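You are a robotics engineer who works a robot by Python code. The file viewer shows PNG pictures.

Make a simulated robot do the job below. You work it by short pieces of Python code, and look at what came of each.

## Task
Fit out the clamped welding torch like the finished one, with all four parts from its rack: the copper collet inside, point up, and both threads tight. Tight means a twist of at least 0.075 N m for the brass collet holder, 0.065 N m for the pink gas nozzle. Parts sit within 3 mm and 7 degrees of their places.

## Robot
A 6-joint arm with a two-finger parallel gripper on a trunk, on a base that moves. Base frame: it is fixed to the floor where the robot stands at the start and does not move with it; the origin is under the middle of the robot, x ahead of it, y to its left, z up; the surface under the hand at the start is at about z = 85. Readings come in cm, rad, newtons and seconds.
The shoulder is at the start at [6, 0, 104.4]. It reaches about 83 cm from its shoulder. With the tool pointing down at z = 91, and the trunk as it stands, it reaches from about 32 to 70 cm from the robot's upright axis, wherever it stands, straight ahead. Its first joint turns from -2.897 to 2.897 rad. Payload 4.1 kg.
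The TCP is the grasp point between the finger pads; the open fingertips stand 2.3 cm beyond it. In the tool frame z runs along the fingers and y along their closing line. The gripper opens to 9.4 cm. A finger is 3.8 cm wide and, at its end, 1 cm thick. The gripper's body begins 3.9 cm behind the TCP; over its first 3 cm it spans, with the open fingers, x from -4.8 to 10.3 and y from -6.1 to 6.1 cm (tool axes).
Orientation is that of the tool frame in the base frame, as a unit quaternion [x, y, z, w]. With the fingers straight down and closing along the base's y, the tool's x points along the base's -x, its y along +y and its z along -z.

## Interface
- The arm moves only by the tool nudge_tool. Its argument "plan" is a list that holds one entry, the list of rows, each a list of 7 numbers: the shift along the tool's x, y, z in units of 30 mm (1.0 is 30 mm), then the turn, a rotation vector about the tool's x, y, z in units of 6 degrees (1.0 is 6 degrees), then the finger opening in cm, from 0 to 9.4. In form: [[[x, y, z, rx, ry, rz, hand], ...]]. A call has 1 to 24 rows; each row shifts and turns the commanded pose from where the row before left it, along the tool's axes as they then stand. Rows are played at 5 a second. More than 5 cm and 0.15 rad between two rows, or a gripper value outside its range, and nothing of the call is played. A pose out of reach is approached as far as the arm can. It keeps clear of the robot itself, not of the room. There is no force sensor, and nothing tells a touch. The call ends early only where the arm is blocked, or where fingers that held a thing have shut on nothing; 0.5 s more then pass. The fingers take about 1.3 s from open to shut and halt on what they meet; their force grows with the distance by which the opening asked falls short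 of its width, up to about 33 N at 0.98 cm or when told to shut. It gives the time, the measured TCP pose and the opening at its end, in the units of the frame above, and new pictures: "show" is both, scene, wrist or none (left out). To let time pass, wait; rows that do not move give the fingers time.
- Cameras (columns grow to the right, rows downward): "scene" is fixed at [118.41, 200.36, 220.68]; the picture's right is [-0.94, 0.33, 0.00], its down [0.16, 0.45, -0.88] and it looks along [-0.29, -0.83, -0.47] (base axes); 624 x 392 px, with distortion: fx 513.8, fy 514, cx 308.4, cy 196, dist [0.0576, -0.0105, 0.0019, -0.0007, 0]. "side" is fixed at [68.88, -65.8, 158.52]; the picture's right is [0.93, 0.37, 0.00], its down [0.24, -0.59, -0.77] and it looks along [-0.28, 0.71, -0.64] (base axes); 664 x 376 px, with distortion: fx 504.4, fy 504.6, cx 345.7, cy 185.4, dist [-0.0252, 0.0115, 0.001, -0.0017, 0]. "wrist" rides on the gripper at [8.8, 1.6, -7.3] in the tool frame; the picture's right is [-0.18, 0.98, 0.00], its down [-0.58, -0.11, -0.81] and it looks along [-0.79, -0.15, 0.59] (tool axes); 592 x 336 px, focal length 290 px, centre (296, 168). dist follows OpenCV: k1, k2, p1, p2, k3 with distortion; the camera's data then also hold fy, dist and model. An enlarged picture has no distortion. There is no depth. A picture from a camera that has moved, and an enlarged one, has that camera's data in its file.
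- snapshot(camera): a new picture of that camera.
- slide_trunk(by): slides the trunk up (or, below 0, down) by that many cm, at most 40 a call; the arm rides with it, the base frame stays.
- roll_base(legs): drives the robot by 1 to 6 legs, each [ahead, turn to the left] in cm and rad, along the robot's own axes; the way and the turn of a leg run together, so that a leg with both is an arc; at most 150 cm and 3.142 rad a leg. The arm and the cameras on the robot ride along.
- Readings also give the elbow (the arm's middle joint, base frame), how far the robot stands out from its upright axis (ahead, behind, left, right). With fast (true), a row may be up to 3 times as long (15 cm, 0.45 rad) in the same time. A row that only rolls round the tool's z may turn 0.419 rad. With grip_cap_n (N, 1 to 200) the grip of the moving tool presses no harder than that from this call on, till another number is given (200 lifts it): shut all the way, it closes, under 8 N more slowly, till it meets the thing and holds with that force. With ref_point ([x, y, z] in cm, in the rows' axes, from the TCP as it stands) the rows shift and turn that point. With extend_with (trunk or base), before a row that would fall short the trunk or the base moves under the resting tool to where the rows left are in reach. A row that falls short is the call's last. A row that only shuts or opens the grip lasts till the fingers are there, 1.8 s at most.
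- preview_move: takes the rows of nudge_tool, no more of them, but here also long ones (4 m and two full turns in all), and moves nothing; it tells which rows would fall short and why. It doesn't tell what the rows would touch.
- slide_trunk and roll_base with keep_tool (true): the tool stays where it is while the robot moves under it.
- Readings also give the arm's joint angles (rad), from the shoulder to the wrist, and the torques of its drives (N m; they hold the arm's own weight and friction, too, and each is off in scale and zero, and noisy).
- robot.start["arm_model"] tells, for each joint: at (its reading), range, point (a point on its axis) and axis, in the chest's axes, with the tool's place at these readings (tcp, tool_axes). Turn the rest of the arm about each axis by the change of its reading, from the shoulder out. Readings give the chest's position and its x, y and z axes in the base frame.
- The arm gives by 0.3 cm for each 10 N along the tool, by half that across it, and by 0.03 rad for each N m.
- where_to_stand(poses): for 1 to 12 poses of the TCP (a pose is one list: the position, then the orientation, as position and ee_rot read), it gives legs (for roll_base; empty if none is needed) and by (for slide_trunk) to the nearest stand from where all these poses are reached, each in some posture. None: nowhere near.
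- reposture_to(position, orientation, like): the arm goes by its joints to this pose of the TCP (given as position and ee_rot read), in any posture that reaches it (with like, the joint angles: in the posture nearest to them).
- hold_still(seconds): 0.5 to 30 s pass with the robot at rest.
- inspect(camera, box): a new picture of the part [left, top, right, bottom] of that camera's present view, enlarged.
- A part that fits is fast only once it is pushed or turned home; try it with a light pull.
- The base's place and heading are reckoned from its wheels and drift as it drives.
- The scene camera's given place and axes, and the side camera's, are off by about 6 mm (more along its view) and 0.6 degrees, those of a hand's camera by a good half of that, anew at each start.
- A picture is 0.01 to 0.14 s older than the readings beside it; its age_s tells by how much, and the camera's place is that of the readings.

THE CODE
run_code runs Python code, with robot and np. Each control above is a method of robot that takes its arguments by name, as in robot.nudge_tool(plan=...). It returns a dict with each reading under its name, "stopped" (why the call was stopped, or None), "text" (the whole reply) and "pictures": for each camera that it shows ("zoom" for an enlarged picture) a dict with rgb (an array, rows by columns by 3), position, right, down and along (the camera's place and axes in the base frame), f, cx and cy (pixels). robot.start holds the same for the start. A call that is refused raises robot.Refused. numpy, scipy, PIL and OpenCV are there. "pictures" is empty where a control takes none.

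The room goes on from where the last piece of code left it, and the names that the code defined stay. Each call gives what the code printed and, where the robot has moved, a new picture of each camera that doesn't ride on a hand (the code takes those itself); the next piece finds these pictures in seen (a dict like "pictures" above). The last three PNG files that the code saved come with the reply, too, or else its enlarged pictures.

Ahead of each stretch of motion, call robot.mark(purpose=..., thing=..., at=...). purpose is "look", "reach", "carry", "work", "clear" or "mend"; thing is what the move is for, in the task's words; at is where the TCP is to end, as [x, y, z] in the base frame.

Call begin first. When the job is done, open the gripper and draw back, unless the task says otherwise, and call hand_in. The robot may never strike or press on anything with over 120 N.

Request:
begin()

```text
The code runs in /workdir/runs/start0.
t: 0.0
position: [34.25, -25.98, 114.5]
ee_rot: [0.0, 1.0, 0.0, 0.0]
width: 9.41
joint angles: [0.745, 0.033, 0.0, 1.74, 0.0, 1.368, -0.745]
joint torques: [-0.08, -8.13, -0.15, -5.47, -0.1, 0.12, 0.04]
elbow: [9.53, -3.19, 135.38]
trunk travel left (down, up): [-47.4, 11.6]
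robot x, y, heading: [0.15, 0.11, -0.001]
stands out: [39.5, 25.5, 26.8, 32.1]
chest position: [0.06, 0.02, 104.35]
chest axes: [[1.0, 0.0, 0.0], [0.0, 1.0, 0.0], [0.0, 0.0, 1.0]]
at 0 s; pictures: scene, side
```

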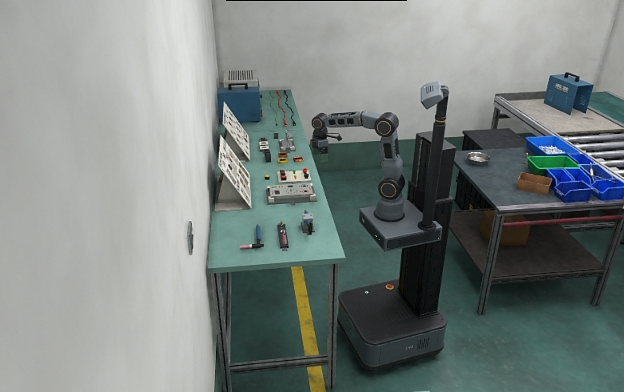

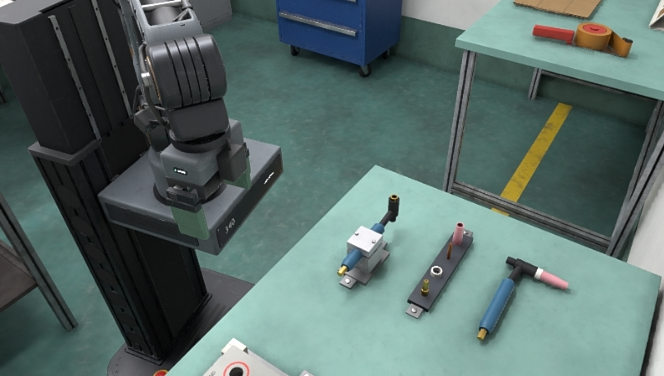

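```python
print(robot.start.keys())
print(robot.start["arm_model"])
for k,v in robot.start['pictures'].items():
    print(k,{a:(b if a!='rgb' else b.shape) for a,b in v.items()})
r=robot.inspect(camera="side",box=[320,180,480,330])
r=robot.inspect(camera="side",box=[460,230,590,350])
r=robot.inspect(camera="scene",box=[225,195,335,265])
print(r['text'])
```

```text
dict_keys(['stopped', 'text', 't', 'position', 'ee_rot', 'width', 'joint angles', 'joint torques', 'elbow', 'trunk travel left (down, up)', 'robot x, y, heading', 'stands out', 'chest position', 'chest axes', 'pictures', 'arm_model'])
{'at': [0.74491, 0.03386, 0.0, 1.74027, -0.00017, 1.36764, -0.74491], 'range': [[-2.86234, 2.86234], [-1.46608, 2.05949], [0.0, 0.0], [0.03491, 2.56563], [-2.86234, 2.86234], [-2.00713, 2.00713], [-3.00197, 3.00197]], 'point': [[6.0, 0.0, -16.08], [6.0, 0.0, 0.01], [6.24, -0.22, 9.37], [9.44, -3.17, 31.08], [17.74, -10.82, 32.45], [34.23, -26.03, 27.83], [34.23, -26.03, 20.83]], 'axis': [[0.0, 0.0, -1.0], [0.6779, 0.7352, 0.0], [0.0, 0.0, 0.0], [0.6779, 0.7352, 0.0], [0.72, -0.6639, -0.2019], [0.6779, 0.7352, -0.0001], [-0.0001, 0.0, -1.0]], 'slides': [False, False, False, False, False, False, False], 'tcp': [34.23, -26.03, 10.13], 'tool_axes': [[-1.0, -0.0001, 0.0001], [-0.0001, 1.0, 0.0], [-0.0001, 0.0, -1.0]]}
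scene {'position': array([118.41, 200.36, 220.68]), 'right': array([-0.9426,  0.334 ,  0.    ]), 'down': array([ 0.1581,  0.4462, -0.8808]), 'along': array([-0.2942, -0.8303, -0.4734]), 'f': 513.8, 'cx': 308.4, 'cy': 196.0, 'fy': 514.0, 'dist': array([ 0.0576, -0.0105,  0.0019, -0.0007,  0.    ]), 'model': 'radial', 'age_s': 0.051, 'rgb': (392, 624, 3)}
wrist {'position': array([ 25.51, -24.37, 121.75]), 'right': array([ 1.865e-01,  9.824e-01, -7.000e-04]), 'down': array([ 0.5818, -0.1099,  0.8059]), 'along': array([ 0.7917, -0.1507, -0.5921]), 'f': 289.5, 'cx': 296.0, 'cy': 168.0, 'age_s': 0.029, 'rgb': (336, 592, 3)}
side {'position': array([ 68.88, -65.8 , 158.52]), 'right': array([0.9295, 0.3688, 0.    ]), 'down': array([ 0.2359, -0.5946, -0.7686]), 'along': array([-0.2834,  0.7144, -0.6397]), 'f': 504.4, 'cx': 345.7, 'cy': 185.4, 'fy': 504.6, 'dist': array([-0.0252,  0.0115,  0.001 , -0.0017,  0.    ]), 'model': 'radial', 'age_s': 0.057, 'rgb': (376, 664, 3)}
5.56 times; it has an f, cx and cy of its own
at 0 s; pictures: 002_zoom.png, 003_zoom.png, 004_zoom.png
```

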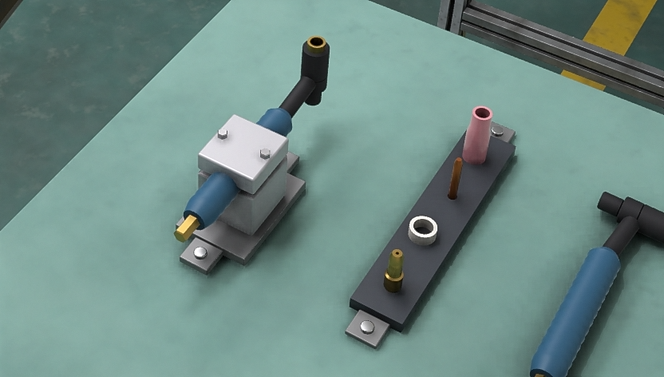

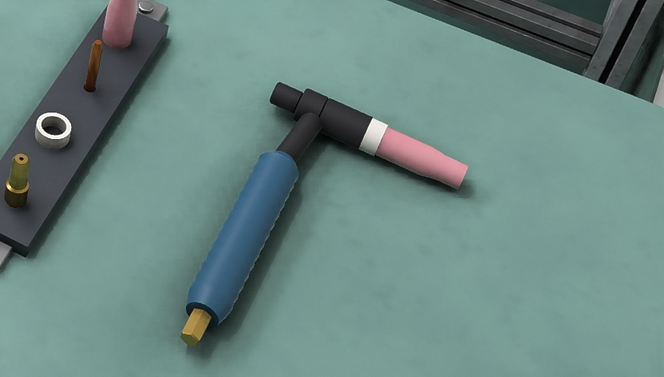

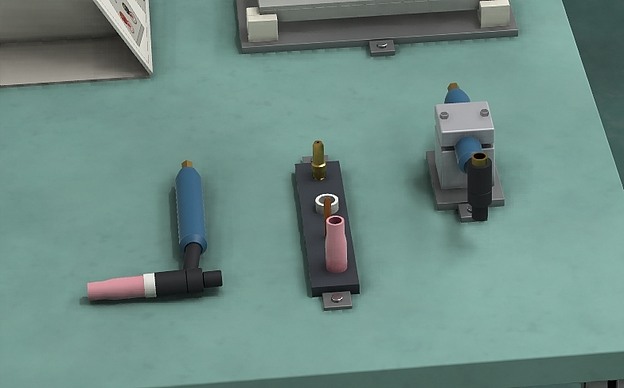

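```python
from PIL import Image
import cv2
Z={}
def zoom(cam,box,name=None,save=True,up=1):
    r=robot.inspect(camera=cam,box=box)
    p=r['pictures']['zoom']
    if name:
        Z[name]=p
        if save:
            im=Image.fromarray(p['rgb'])
            if up!=1: im=im.resize((int(im.width*up),int(im.height*up)),Image.BICUBIC)
            im.save(name+'.png')
    return p
p=zoom('side',[340,185,450,247],'s_head',up=2)
print({a:(b if a!='rgb' else b.shape) for a,b in p.items()})
p=zoom('side',[400,208,510,270],'s_noz',up=2)
p=zoom('side',[375,252,485,314],'s_hold',up=2)
```

```text
{'position': array([ 68.88, -65.8 , 158.52]), 'right': array([0.9295, 0.3688, 0.    ]), 'down': array([ 0.2359, -0.5946, -0.7686]), 'along': array([-0.2834,  0.7144, -0.6397]), 'f': 3038.5, 'cx': 34.3, 'cy': 3.8, 'age_s': 0.057, 'rgb': (377, 664, 3)}
at 0 s; pictures: s_head.png, s_noz.png, s_hold.png
```

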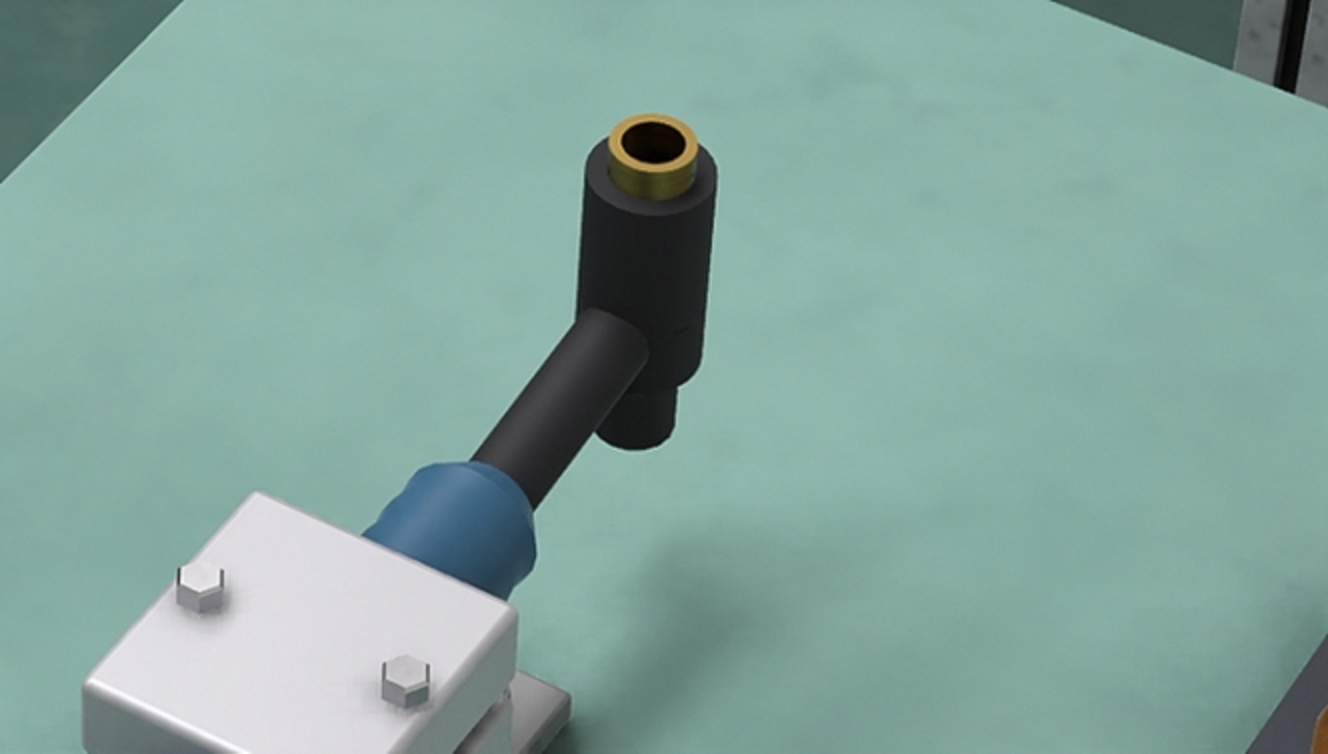

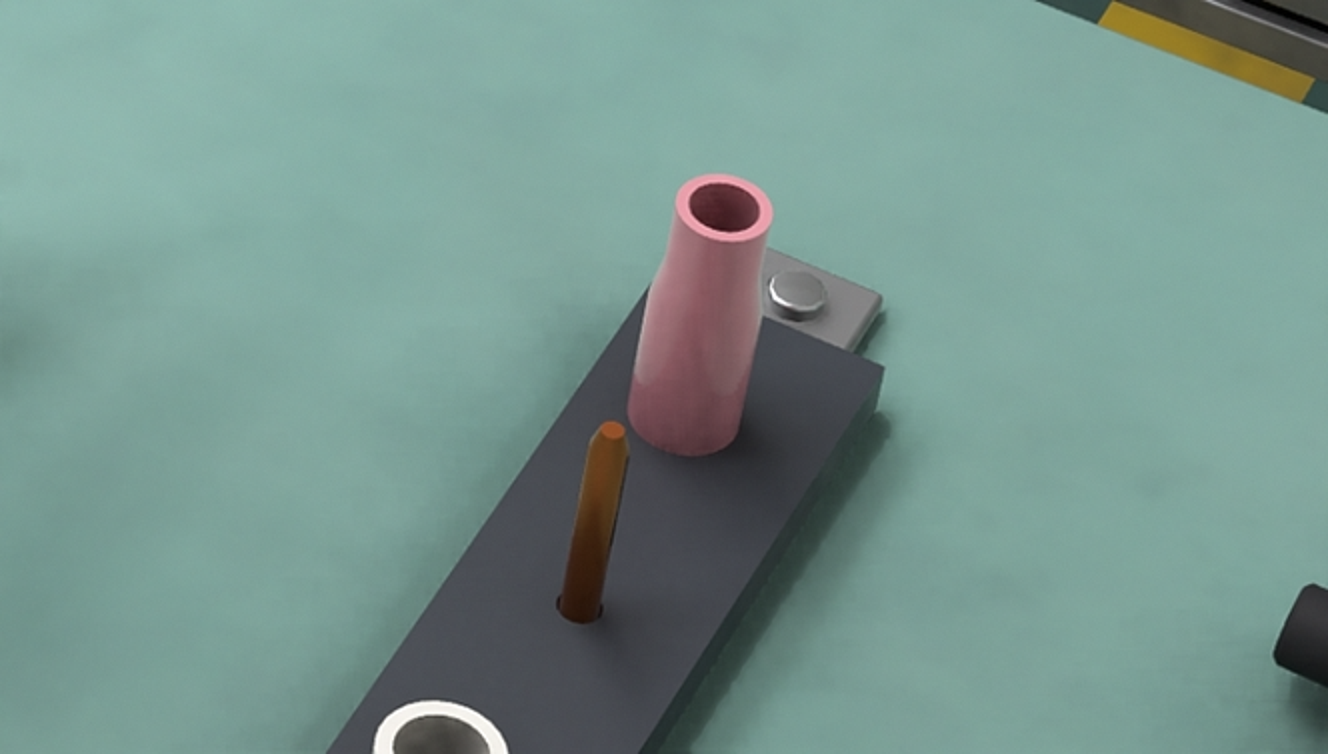

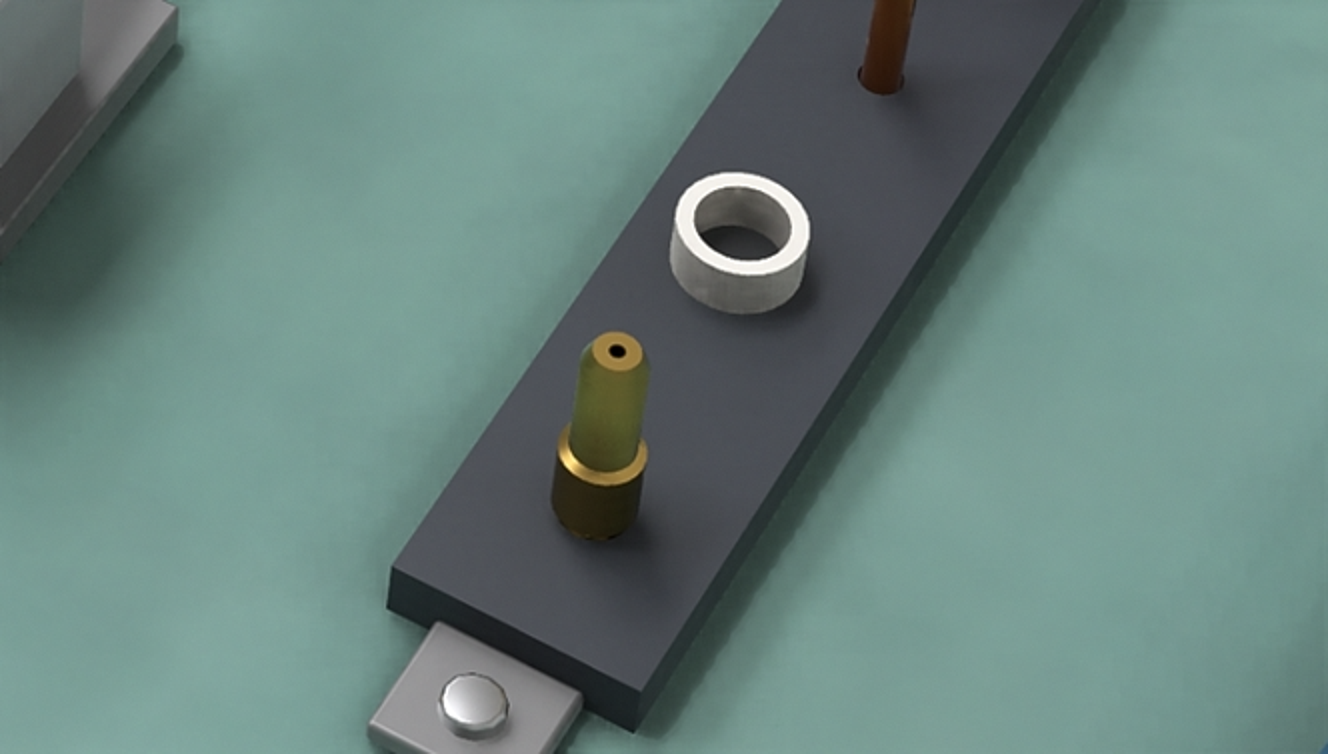

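```python
p=zoom('scene',[272,208,324,241],'c_a',up=2)
print({a:(b if a!='rgb' else b.shape) for a,b in p.items()})
p=zoom('scene',[258,216,310,249],'c_b',up=2)
print({a:(b if a!='rgb' else b.shape) for a,b in p.items()})
p=zoom('side',[485,240,595,302],'s_fin',up=2)
```

```text
{'position': array([118.41, 200.36, 220.68]), 'right': array([-0.9426,  0.334 ,  0.    ]), 'down': array([ 0.1581,  0.4462, -0.8808]), 'along': array([-0.2942, -0.8303, -0.4734]), 'f': 6047.5, 'cx': 433.8, 'cy': -140.8, 'age_s': 0.051, 'rgb': (388, 624, 3)}
{'position': array([118.41, 200.36, 220.68]), 'right': array([-0.9426,  0.334 ,  0.    ]), 'down': array([ 0.1581,  0.4462, -0.8808]), 'along': array([-0.2942, -0.8303, -0.4734]), 'f': 6047.5, 'cx': 599.0, 'cy': -234.7, 'age_s': 0.051, 'rgb': (388, 624, 3)}
at 0 s; pictures: c_a.png, c_b.png, s_fin.png
```

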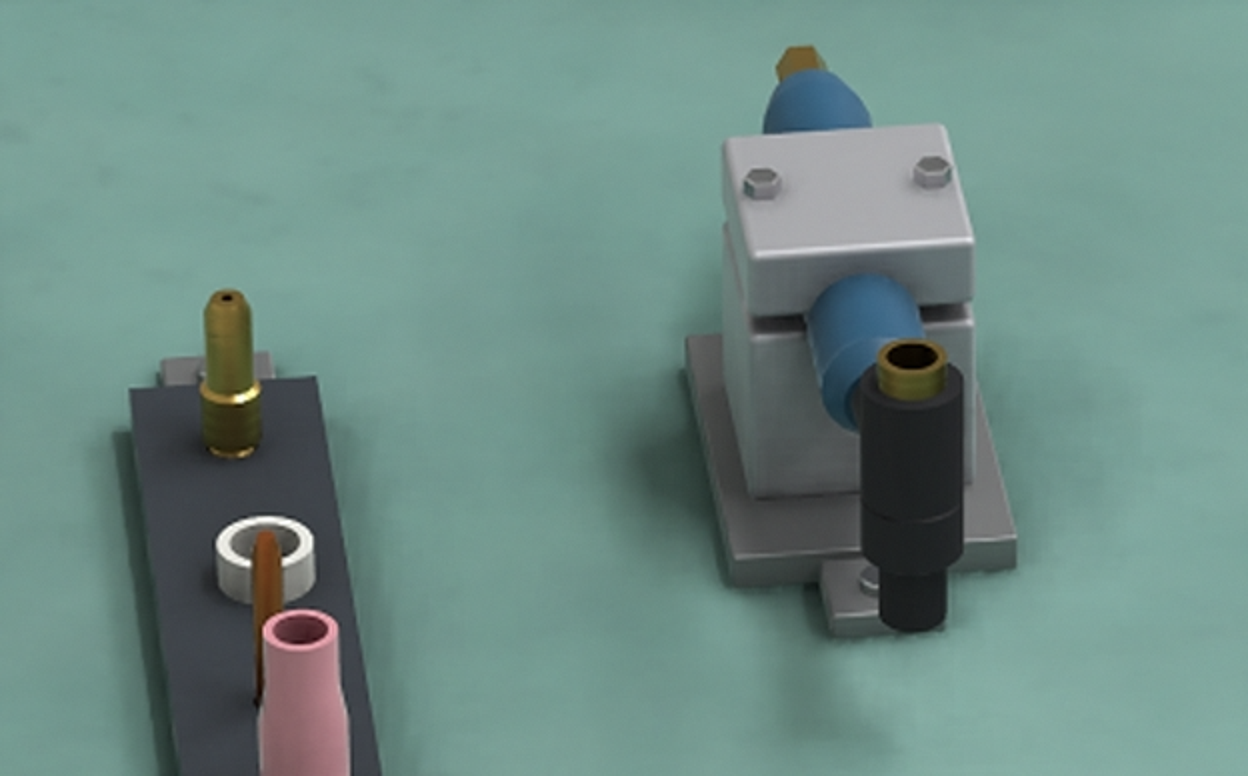

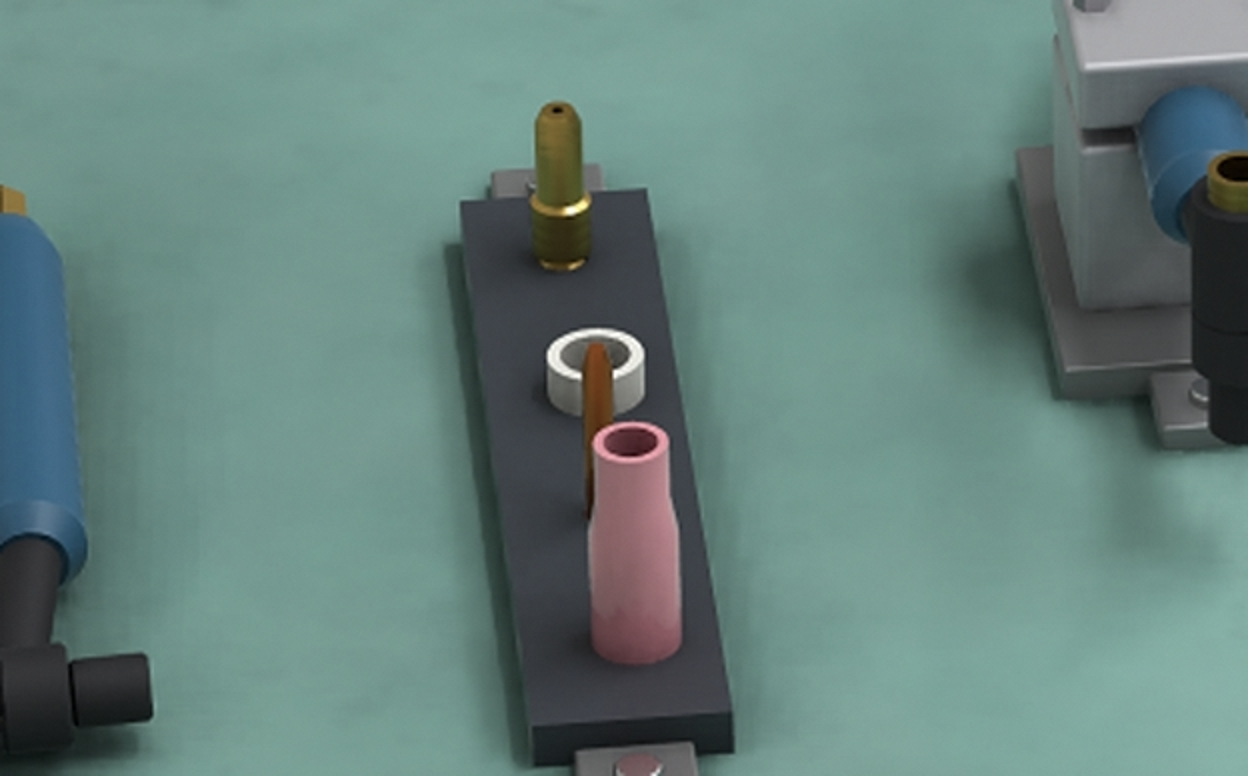

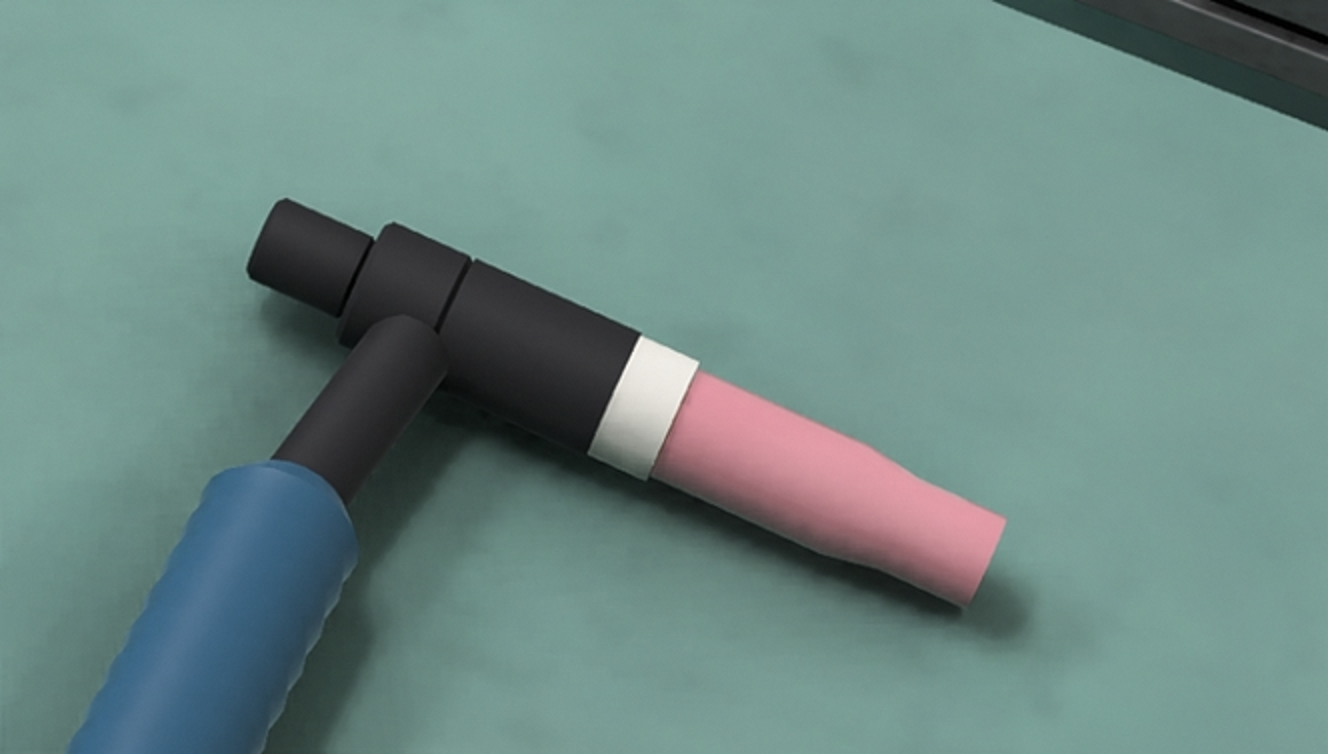

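```python
r=robot.snapshot(camera='wrist')
Image.fromarray(r['pictures']['wrist']['rgb']).resize((1184,672),Image.BICUBIC).save('w0.png')
p=zoom('side',[130,150,300,246],'s_grip',up=2)
p=zoom('scene',[290,120,360,164],'c_grip',up=2)
```

```text
at 0 s; pictures: w0.png, s_grip.png, c_grip.png
```

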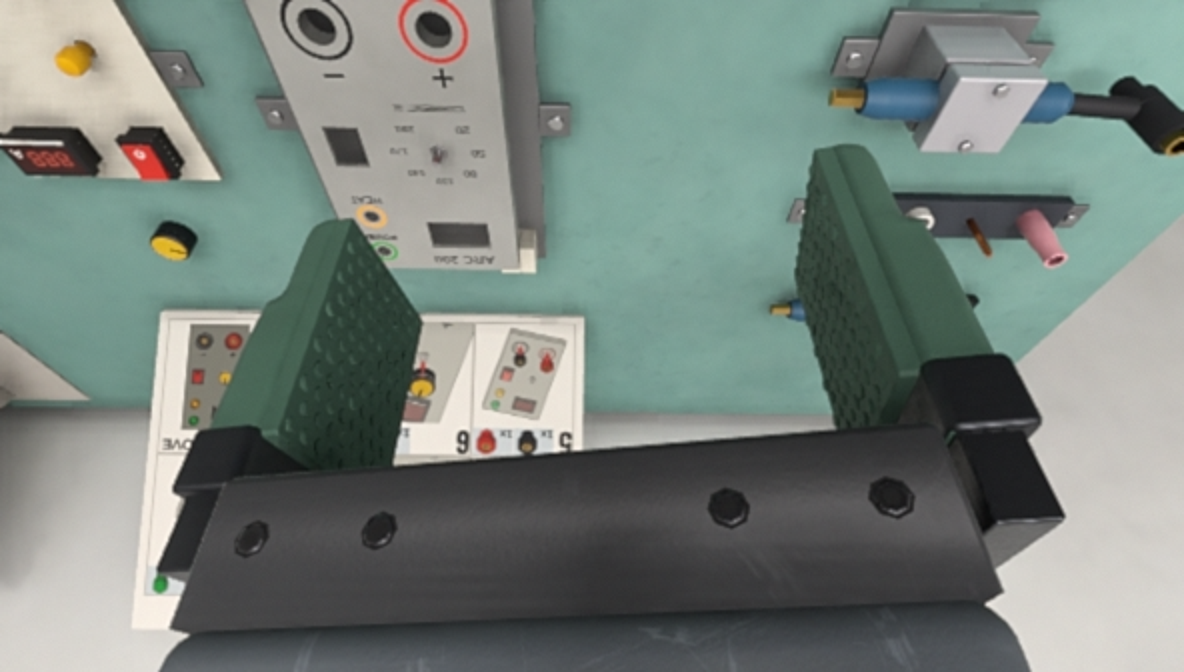

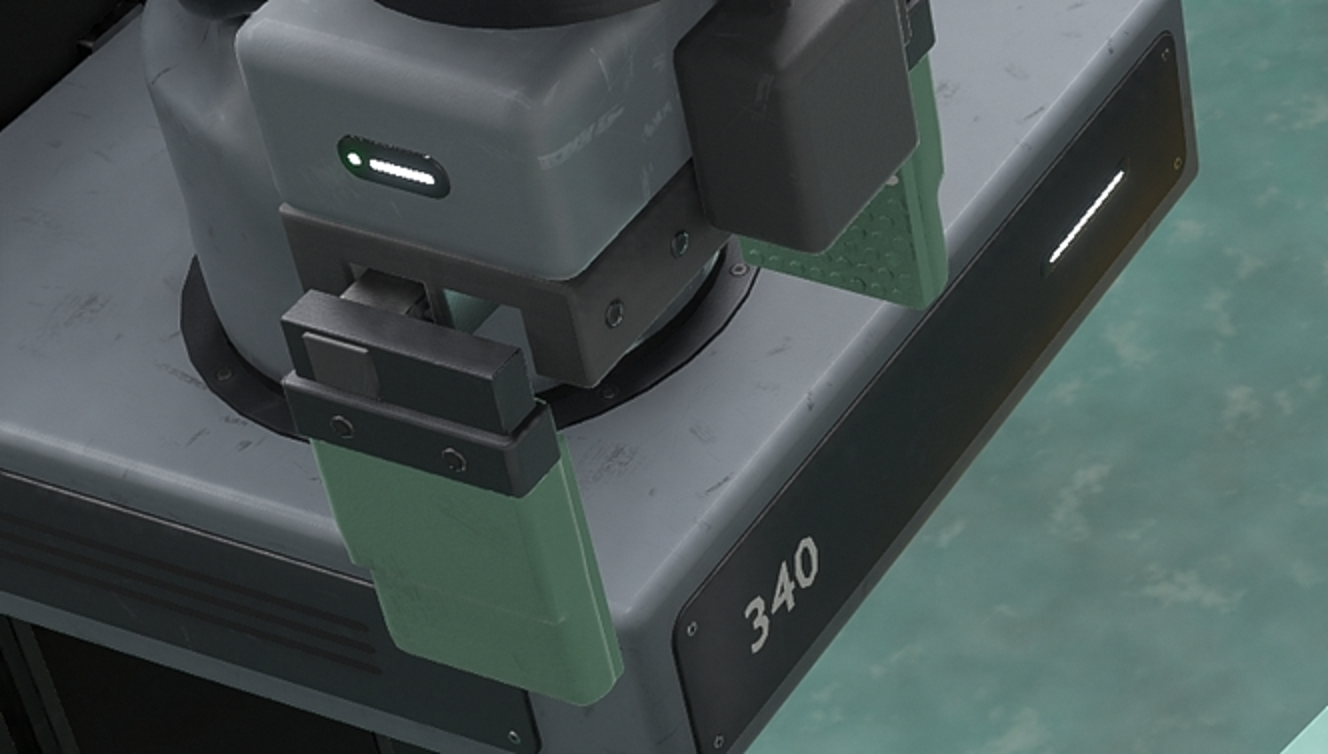

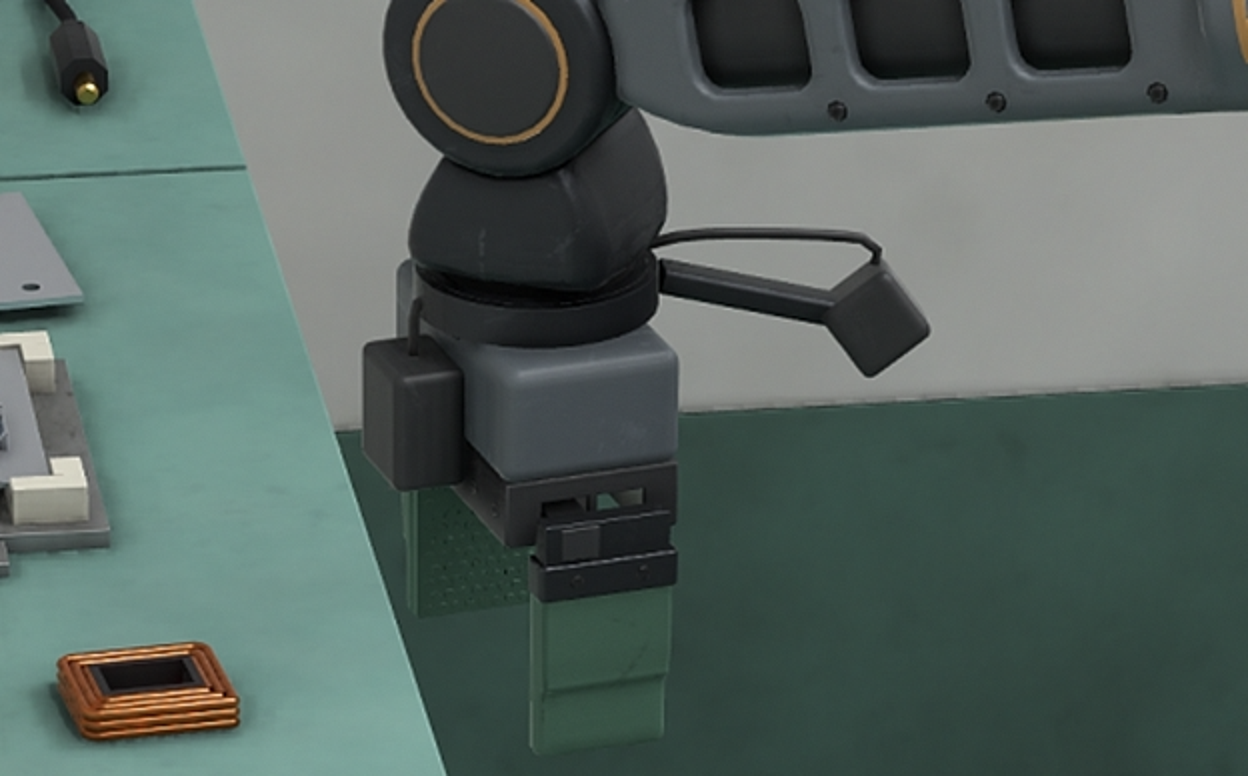

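```python
from scipy.spatial.transform import Rotation as Rot
from scipy.optimize import least_squares
np.set_printoptions(precision=3,suppress=True,linewidth=160)
def ray(p,u,v):
    d=np.array(p['along'])+np.array(p['right'])*(u-p['cx'])/p['f']+np.array(p['down'])*(v-p['cy'])/p.get('fy',p['f'])
    return np.array(p['position'],float),d/np.linalg.norm(d)
def proj(p,X):
    d=np.array(X,float)-np.array(p['position'])
    z=d@np.array(p['along'])
    return np.stack([p['cx']+p['f']*(d@np.array(p['right']))/z,p['cy']+p.get('fy',p['f'])*(d@np.array(p['down']))/z],-1)
def tri(rays):
    A=np.zeros((3,3));b=np.zeros(3)
    for o,d in rays:
        M=np.eye(3)-np.outer(d,d);A+=M;b+=M@o
    X=np.linalg.solve(A,b)
    return X,[np.linalg.norm(np.cross(X-o,d)) for o,d in rays]
def atz(p,u,v,z):
    o,d=ray(p,u,v);return o+d*(z-o[2])/d[2]
def R2(n,U,V): return ray(Z[n],U/2,V/2)
pts={'head':(('s_head',653.5,143),('c_a',912,355)),
'noz':(('s_noz',724,207),('c_b',631,442)),
'col':(('s_noz',612,430),('c_b',597,347)),
'ring':(('s_hold',742,223),('c_b',595,353)),
'hold':(('s_hold',618,351),('c_b',557,110)),
'boltL':(('s_head',200,577),('c_a',932,165)),
'boltR':(('s_head',406,669),('c_a',762,177)),
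'rackc1':(('s_hold',393,568),('c_b',646,189)),
'rackc2':(('s_hold',641,692),('c_b',460,202)),
'rackc3':(('s_noz',884,368),('c_b',532,726)),
}
for k,(a,b) in pts.items():
    print(k,*tri([R2(*a),R2(*b)]))
p=zoom('wrist',[390,0,592,140],'w_a',up=2)
p=zoom('scene',[205,95,275,215],'c_board',up=2)
```

```text
head [49.575  5.997 94.964] [np.float64(1.0163344619121488), np.float64(1.0163344619121502)]
noz [62.681  6.405 91.658] [np.float64(1.1132359674339845), np.float64(1.1132359674339873)]
col [61.996  1.693 90.925] [np.float64(1.150402843428241), np.float64(1.150402843428255)]
ring [60.761 -2.84  87.83 ] [np.float64(1.1819758940314848), np.float64(1.1819758940314762)]
hold [59.917 -8.154 90.455] [np.float64(1.2020330733125568), np.float64(1.2020330733125704)]
boltL [45.582 -3.972 93.022] [np.float64(1.049720994264409), np.float64(1.0497209942644123)]
boltR [49.117 -4.691 93.057] [np.float64(1.0759306927314531), np.float64(1.0759306927314476)]
rackc1 [ 57.442 -10.221  86.809] [np.float64(1.230390906488255), np.float64(1.23039090648825)]
rackc2 [ 61.337 -11.067  86.847] [np.float64(1.2571138457607172), np.float64(1.2571138457607338)]
rackc3 [65.53   8.584 87.004] [np.float64(1.1324483441177922), np.float64(1.1324483441177888)]
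at 0 s; pictures: w_a.png, c_board.png
```

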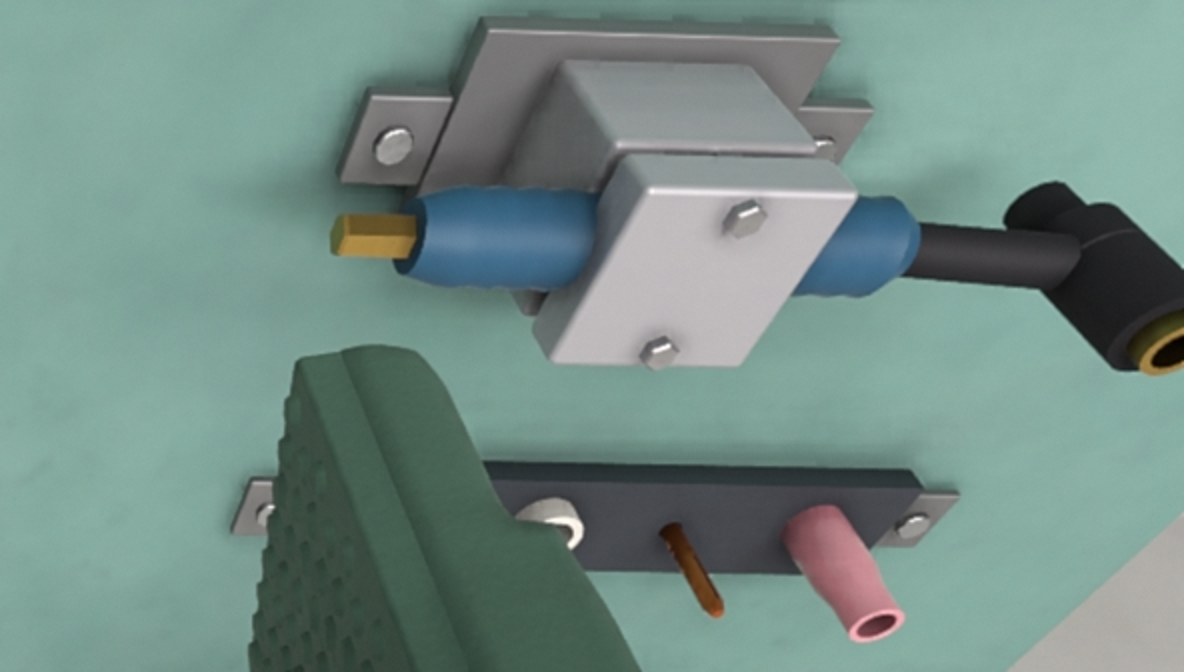

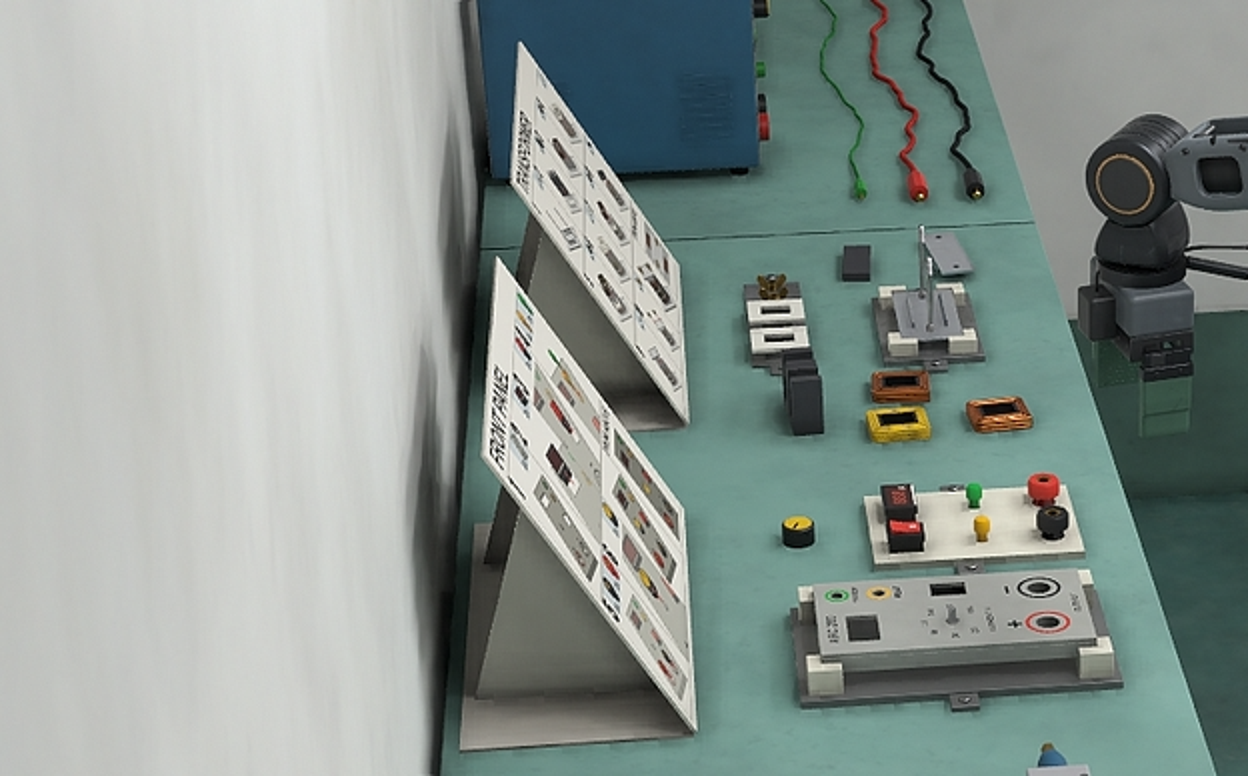

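```python
import time,os
SZ={'wrist':(592,336),'side':(664,376),'scene':(624,392)}
BASE={k:robot.start['pictures'][k] for k in SZ}
def mosaic(cam,box,name,k=6):
    W,H=SZ[cam];b=BASE[cam]
    tw,th=W/k,H/k
    l,t,r_,bo=box
    nx=max(1,int(np.ceil((r_-l-tw)/(tw*0.85)))+1);ny=max(1,int(np.ceil((bo-t-th)/(th*0.85)))+1)
    F=b['f']*k;CX=(b['cx']-l)*k;CY=(b['cy']-t)*k
    ow,oh=int((r_-l)*k),int((bo-t)*k)
    acc=np.zeros((oh,ow,3),np.float32);ws=np.zeros((oh,ow),np.float32)
    for x in (np.linspace(l,r_-tw,nx) if nx>1 else [(l+r_-tw)/2]):
        for y in (np.linspace(t,bo-th,ny) if ny>1 else [(t+bo-th)/2]):
            x=min(max(x,0),W-tw);y=min(max(y,0),H-th)
            bx=[int(np.floor(x)),int(np.floor(y)),min(W,int(np.ceil(x+tw))),min(H,int(np.ceil(y+th)))]
            p=robot.inspect(camera=cam,box=bx)['pictures']['zoom']
            s=F/p['f']
            M=np.array([[s,0,CX-0.5-s*(p['cx']-0.5)],[0,s,CY-0.5-s*(p['cy']-0.5)]])
            h,w=p['rgb'].shape[:2]
            wt=np.minimum.outer(np.minimum(np.arange(h),np.arange(h)[::-1]),np.minimum(np.arange(w),np.arange(w)[::-1])).astype(np.float32).clip(0,40)+0.01
            wi=cv2.warpAffine(wt,M,(ow,oh))
            acc+=cv2.warpAffine(p['rgb'].astype(np.float32),M,(ow,oh),flags=cv2.INTER_CUBIC,borderMode=cv2.BORDER_REPLICATE)*wi[...,None];ws+=wi
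    out={a:np.array(p[a]) for a in('position','right','down','along')}
    out.update(f=F,cx=CX,cy=CY,rgb=(acc/np.maximum(ws,1e-6)[...,None]).clip(0,255).astype(np.uint8),cam=cam)
    Z[name]=out
    return out
def show(name,box=None,up=1,fn=None,marks=None,grid=0):
    im=Z[name]['rgb']
    if box is None: box=[0,0,im.shape[1],im.shape[0]]
    l,t,r_,b=[int(x) for x in box]
    c=np.array(Image.fromarray(im).crop((l,t,r_,b)).resize((int((r_-l)*up),int((b-t)*up)),Image.BICUBIC if up>=1 else Image.LANCZOS))
    if marks is not None:
        for m in marks:
            cv2.circle(c,(int(((m[0]-l)*up-0.5)*16),int(((m[1]-t)*up-0.5)*16)),16,(255,0,0),-1,cv2.LINE_AA,4)
    if fn!='': Image.fromarray(c).save((fn or name)+'.png')
    return c
t0=time.time()
mosaic('wrist',[0,0,592,280],'W0');print(time.time()-t0)
mosaic('side',[130,140,600,376],'S0');print(time.time()-t0)
mosaic('scene',[225,105,350,265],'C0');print(time.time()-t0)
show('W0',up=1/3);show('S0',up=0.5);show('C0')
r=robot.snapshot(camera='wrist');print(r['text'],r.keys())
```

```text
26.14862823486328
44.37044143676758
49.02819848060608
taken dict_keys(['stopped', 'text', 'taken', 'pictures'])
at 0 s; pictures: W0.png, S0.png, C0.png
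```

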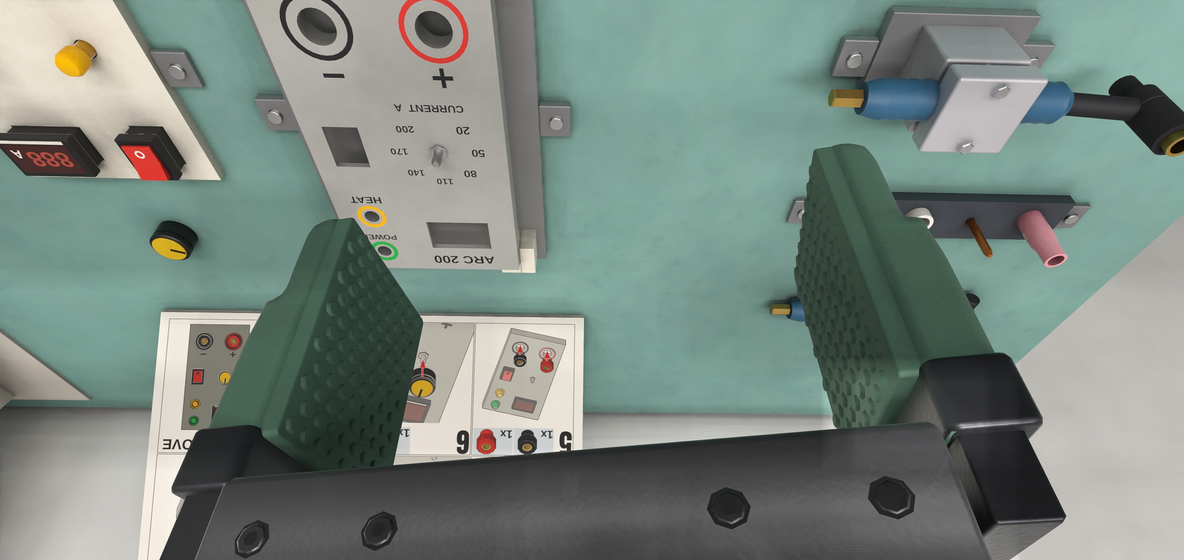

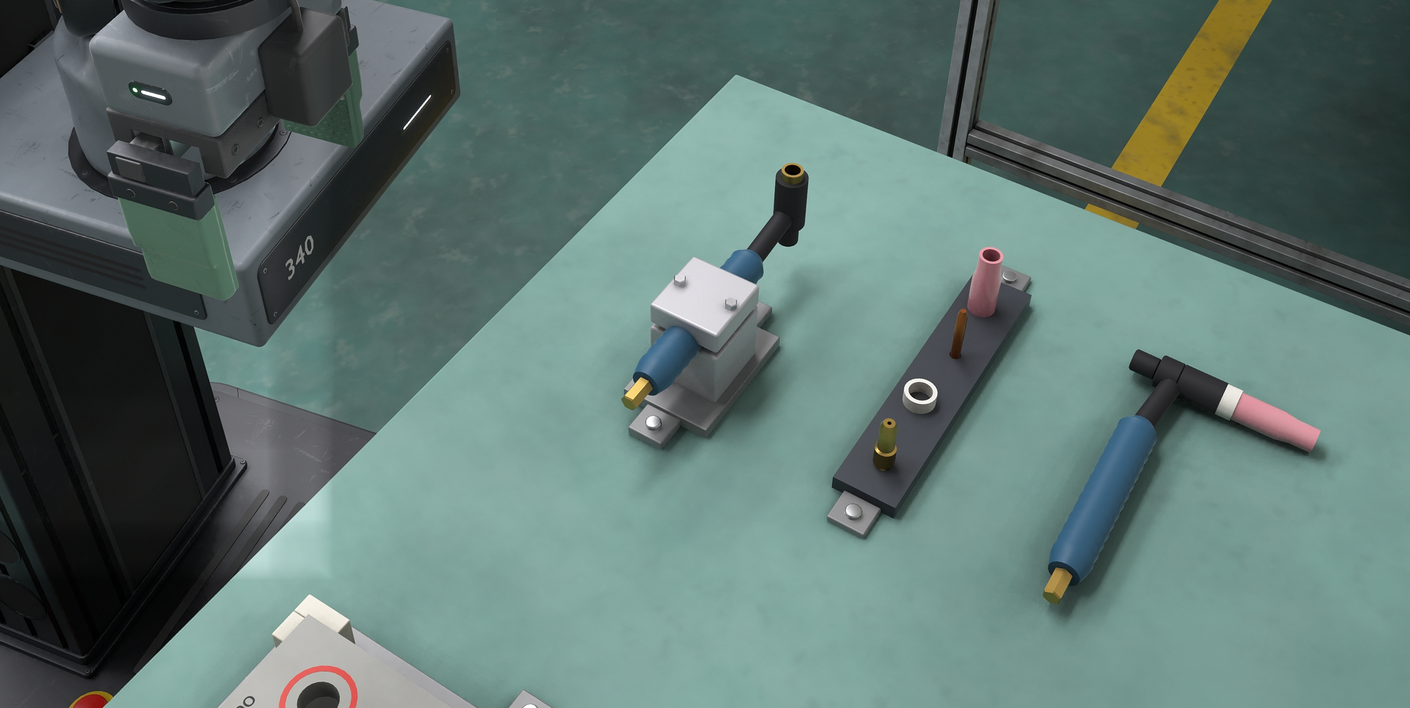

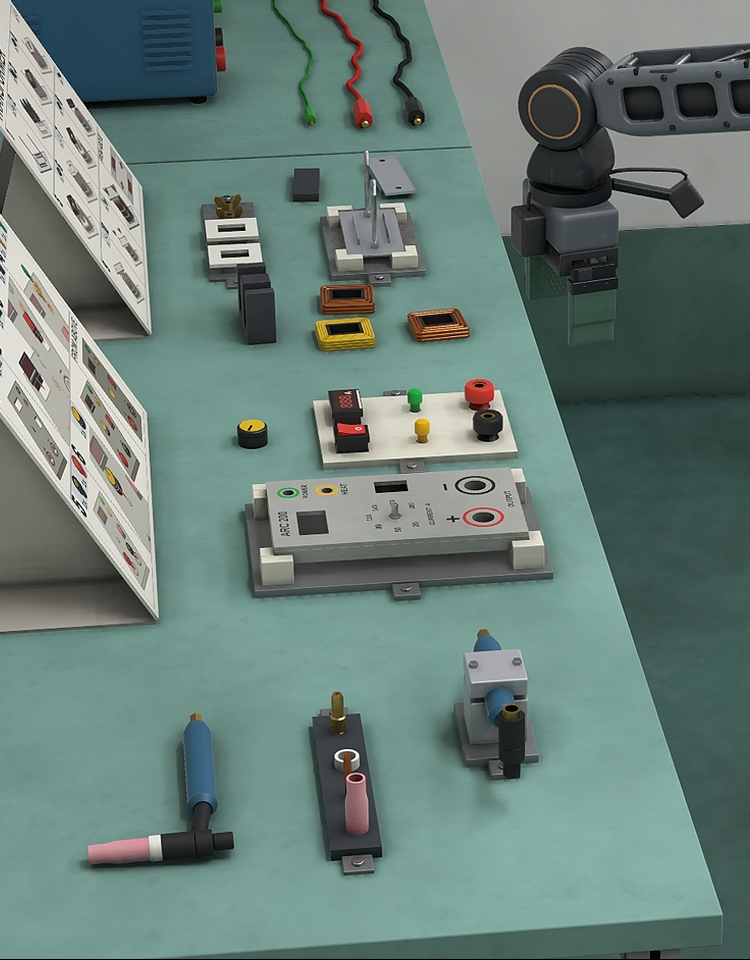

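```python
def pose_of(r): return np.array(r['position'],float),Rot.from_quat(r['ee_rot']).as_matrix()
POSE={0:pose_of(robot.start)}
for n,p in Z.items():
    p['cam']={'s':'side','c':'scene','w':'wrist'}[n[0].lower()];p['k']=0
t_,R_=POSE[0]
w=Z['W0'];CAMT=R_.T@(w['position']-t_);CAMR=R_.T@np.stack([w['right'],w['down'],w['along']],1)
print(CAMT,CAMR)
OBS=[] # (point, picture, u, v, sigma px)
for k,(a,b) in pts.items():
    for o in (a,b): OBS.append((k,o[0],o[1]/2,o[2]/2,1.0))
for k,n,u,v,s in [('boltL','W0',1001.5,92,3),('boltR','W0',966,147,3),('noz','w_a',877,625,.5),('col','w_a',716,612,.5),('head','w_a',1170,346,.5),
 ('rbolt2','w_a',913,526,.5),('rbolt2','s_noz',797,291,.5),('rbolt2','C0',358,861,1),('cbolt','w_a',394,146,.5),('cbolt','S0',654,422,2),
 ('red','W0',433,29,3),('red','S0',318,698,2),('red','C0',483,517,1),('blk','W0',316,26,3),('blk','C0',474,485,1),('knob','W0',170,248,3),('knob','C0',252,426,1),('pbolt','W0',556,123,3),('pbolt','C0',406,589,1)]:
    OBS.append((k,n,u*s,v*s,1.5))
TOBS=[([1.8,-5.65,2.3],'s_grip',392/2,647/2,8),([-1.8,-5.65,2.3],'s_grip',592/2,708/2,8),([-1.8,5.65,2.3],'c_grip',535/2,755/2,5),([1.8,5.65,2.3],'c_grip',663/2,738/2,5),
 ([-1.85,-4.7,2.3],'W0',423*3,320*3,15),([1.85,-4.7,2.3],'W0',353*3,218*3,15),([1.85,4.7,2.3],'W0',813*3,149*3,15),([-1.85,4.7,2.3],'W0',795*3,276*3,15)]
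def axes(p): return np.stack([p['right'],p['down'],p['along']],1)
def corr(p,C):
    q=dict(p);c=C[p['cam']]
    if p['cam']=='wrist':
        t,R=POSE[p['k']]
        q['position']=p['position']+R@c[:3];A=Rot.from_rotvec(R@c[3:]).as_matrix()@axes(p)
    else:
        q['position']=p['position']+c[:3];A=Rot.from_rotvec(c[3:]).as_matrix()@axes(p)
    q['right'],q['down'],q['along']=A.T
    return q
def ba():
    names=sorted({o[0] for o in OBS})
    X0=[tri([ray(Z[o[1]],o[2],o[3]) for o in OBS if o[0]==n])[0] for n in names]
    def un(x): return {'side':x[:6],'scene':x[6:12],'wrist':x[12:18]},dict(zip(names,x[18:].reshape(-1,3)))
    def res(x):
        C,P=un(x);cs={n:corr(Z[n],C) for n in {o[1] for o in OBS+TOBS}}
        r=[(proj(cs[n],P[k])-[u,v])/s for k,n,u,v,s in OBS]
        for X,n,u,v,s in TOBS:
            t,R=POSE[Z[n]['k']];r.append((proj(cs[n],t+R@X)-[u,v])/s)
        r+=[C['side']/([.6]*3+[.01]*3),C['scene']/([.6]*3+[.01]*3),C['wrist']/([.3]*3+[.006]*3)]
        return np.concatenate(r)
    s=least_squares(res,np.r_[np.zeros(18),np.ravel(X0)],loss='soft_l1',f_scale=2)
    return un(s.x),s
(C,P),s=ba()
print(C);
for k in P: print(k,P[k])
print(np.abs(s.fun).max(),s.fun.round(1))
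print(np.sqrt(np.diag(np.linalg.inv(s.jac.T@s.jac)))[:27])
```

```text
[ 8.74  1.61 -7.25] [[-0.186 -0.582 -0.792]
 [ 0.982 -0.11  -0.151]
 [ 0.001 -0.806  0.592]]
{'side': array([-0.566,  0.293, -0.896, -0.011,  0.002, -0.003]), 'scene': array([ 0.203,  0.052,  0.024,  0.001, -0.006,  0.006]), 'wrist': array([ 0.467,  0.192,  0.155, -0.002,  0.001, -0.006])}
blk [ 37.62  -41.934  88.85 ]
boltL [46.379 -5.292 92.087]
boltR [49.87  -6.    92.076]
cbolt [ 47.    -11.216  85.635]
col [62.678  0.411 89.811]
head [50.299  4.535 93.887]
hold [60.642 -9.338 89.441]
knob [ 52.849 -65.29   86.744]
noz [63.341  5.08  90.507]
pbolt [ 47.96  -30.898  85.59 ]
rackc1 [ 58.194 -11.387  85.803]
rackc2 [ 62.076 -12.198  85.817]
rackc3 [66.186  7.285 85.784]
rbolt2 [64.489  8.894 85.439]
red [ 38.883 -35.597  88.989]
ring [61.468 -4.065 86.746]
1.5569253592414387 [-0.4  0.4 -0.6  0.   0.2 -0.2  0.2 -0.1 -0.1  0.  -0.1  0.   0.   0.   0.1 -0.  -0.  -0.  -0.1  0.   0.4 -0.3  0.  -0.2 -0.3  0.6  0.6  0.2 -0.3 -0.2 -0.5
  0.1 -0.2 -0.1 -0.4  0.1  0.3  0.2  0.4 -0.1 -0.3 -0.4  0.4  0.8 -0.5 -0.5  0.1  0.1  1.1  0.2 -0.4 -0.1 -0.  -0.2 -0.1  0.1 -0.8 -0.4  0.3 -0.4  0.1 -0.
  0.   0.2  0.6 -0.5 -0.   0.1  0.4  0.3 -0.   0.   0.1  0.1  0.  -0.1 -0.3 -0.2  0.6 -0.4 -0.1 -0.5  0.8 -0.1 -0.2 -0.2  0.4  0.1  0.2 -0.5 -0.3 -0.4 -0.3
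  0.1 -0.9  0.5 -1.5 -1.1  0.2 -0.3  0.3  0.1  0.   0.1 -0.6  0.6  1.6  0.6  0.5 -0.4  0.2 -1. ]
[0.41  0.322 0.367 0.005 0.005 0.003 0.564 0.573 0.56  0.003 0.005 0.003 0.092 0.081 0.098 0.003 0.004 0.004 0.139 0.179 0.239 0.152 0.135 0.13  0.155 0.139
 0.133]
at 0 s; pictures: none, as the robot has not moved
```

```python
from scipy.interpolate import PchipInterpolator
from scipy.spatial.transform import Slerp
R0=np.diag([-1.,1,-1])
def Raz(az): return Rot.from_euler('z',az-180,degrees=True).as_matrix()@R0
ST={'t':POSE[0][0].copy(),'R':POSE[0][1].copy(),'az':180.,'w':9.4,'k':0}
READ={0:robot.start}
def rows_from(poses):
    t,R=ST['t'],ST['R'];rows=[]
    for t2,R2_,w in poses:
        rows.append([*(R.T@(t2-t)/3),*(Rot.from_matrix(R.T@R2_).as_rotvec()/np.radians(6)),w]);t,R=t2,R2_
    return [[float(x) for x in r] for r in rows]
def note(r):
    ST['k']+=1;READ[ST['k']]=r;POSE[ST['k']]=pose_of(r)
    t,R=POSE[ST['k']]
    print('k',ST['k'],'t',r['t'],'pos',t,'err',t-ST['t'],'roterr(deg)',np.degrees(Rot.from_matrix(R@ST['R'].T).as_rotvec()),'w',r['width'],'stop',r['stopped'])
    print('   q',r['joint angles'],'tau',r['joint torques'],'chest',r['chest position'])
def play(poses,az=None,**kw):
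    rows=rows_from(poses)
    r=robot.nudge_tool(plan=[rows],**kw)
    ST['t'],ST['R'],ST['w']=np.array(poses[-1][0]),poses[-1][1],poses[-1][2]
    if az is not None: ST['az']=az
    note(r);return r
def path(ctrl,az=None,w=None,n=None,vmax=4.0,wr=(0,.8),ar=(0,1),tilt=None):
    # B-spline-like smooth path from the present aim through control points (corners are rounded)
    from scipy.interpolate import BSpline
    cp=np.array([ST['t']]+list(ctrl),float);k=min(2,len(cp)-1)
    sp=BSpline(np.r_[[0]*k,np.linspace(0,1,len(cp)-k+1),[1]*k],cp,k)
    u=np.linspace(0,1,400);X=sp(u);L=np.r_[0,np.cumsum(np.linalg.norm(np.diff(X,axis=0),axis=1))]
    az=ST['az'] if az is None else az;w=ST['w'] if w is None else w
    if n is None: n=int(np.ceil(max(1.3*L[-1]/vmax,1.3*abs(np.radians(az-ST['az']))/0.14/(ar[1]-ar[0]),2)))
    v=np.minimum(1,np.minimum(np.arange(n)+.5,n-np.arange(n)-.5)/(0.22*n));s=np.cumsum(v)/v.sum()
    t0=Rot.from_matrix(ST['R']@Raz(ST['az']).T).as_rotvec();t1=t0 if tilt is None else np.array(tilt)
    out=[]
    for si in s:
        x=np.array([np.interp(si*L[-1],L,X[:,i]) for i in range(3)]) if L[-1]>1e-9 else cp[-1]
        fa=np.clip((si-ar[0])/(ar[1]-ar[0]),0,1);fw=np.clip((si-wr[0])/(wr[1]-wr[0]),0,1)
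        out.append((x,Rot.from_rotvec(t0+(t1-t0)*fa).as_matrix()@Raz(ST['az']+(az-ST['az'])*fa),ST['w']+(w-ST['w'])*fw))
    return out
ps=path([[58,-2,103],[62.7,0.4,94.5]],w=3.0)
print(len(ps))
print(robot.preview_move(plan=[rows_from(ps+[(np.array([62.7,.4,90.5]),Raz(180),3),(np.array([61.5,-4,88.1]),Raz(268),3),(np.array([63.3,5,89]),Raz(350),3),(np.array([50.3,4.5,104]),Raz(355),3)])])['text'])
robot.mark(purpose='reach',thing='copper collet',at=[62.7,0.4,90.8])
r=play(ps)
```

```text
15
every row is in reach
k 1 t 3.5 pos [62.63  0.33 94.44] err [-0.07 -0.07 -0.06] roterr(deg) [0.    0.115 0.   ] w 3.02 stop None
   q [-0.005, 0.794, 0.0, 1.23, 0.0, 1.117, 0.007] tau [-0.21, -14.69, -0.11, -5.69, 0.0, 0.1, 0.06] chest [0.05, 0.02, 104.35]
at 4 s; pictures: scene, side
```

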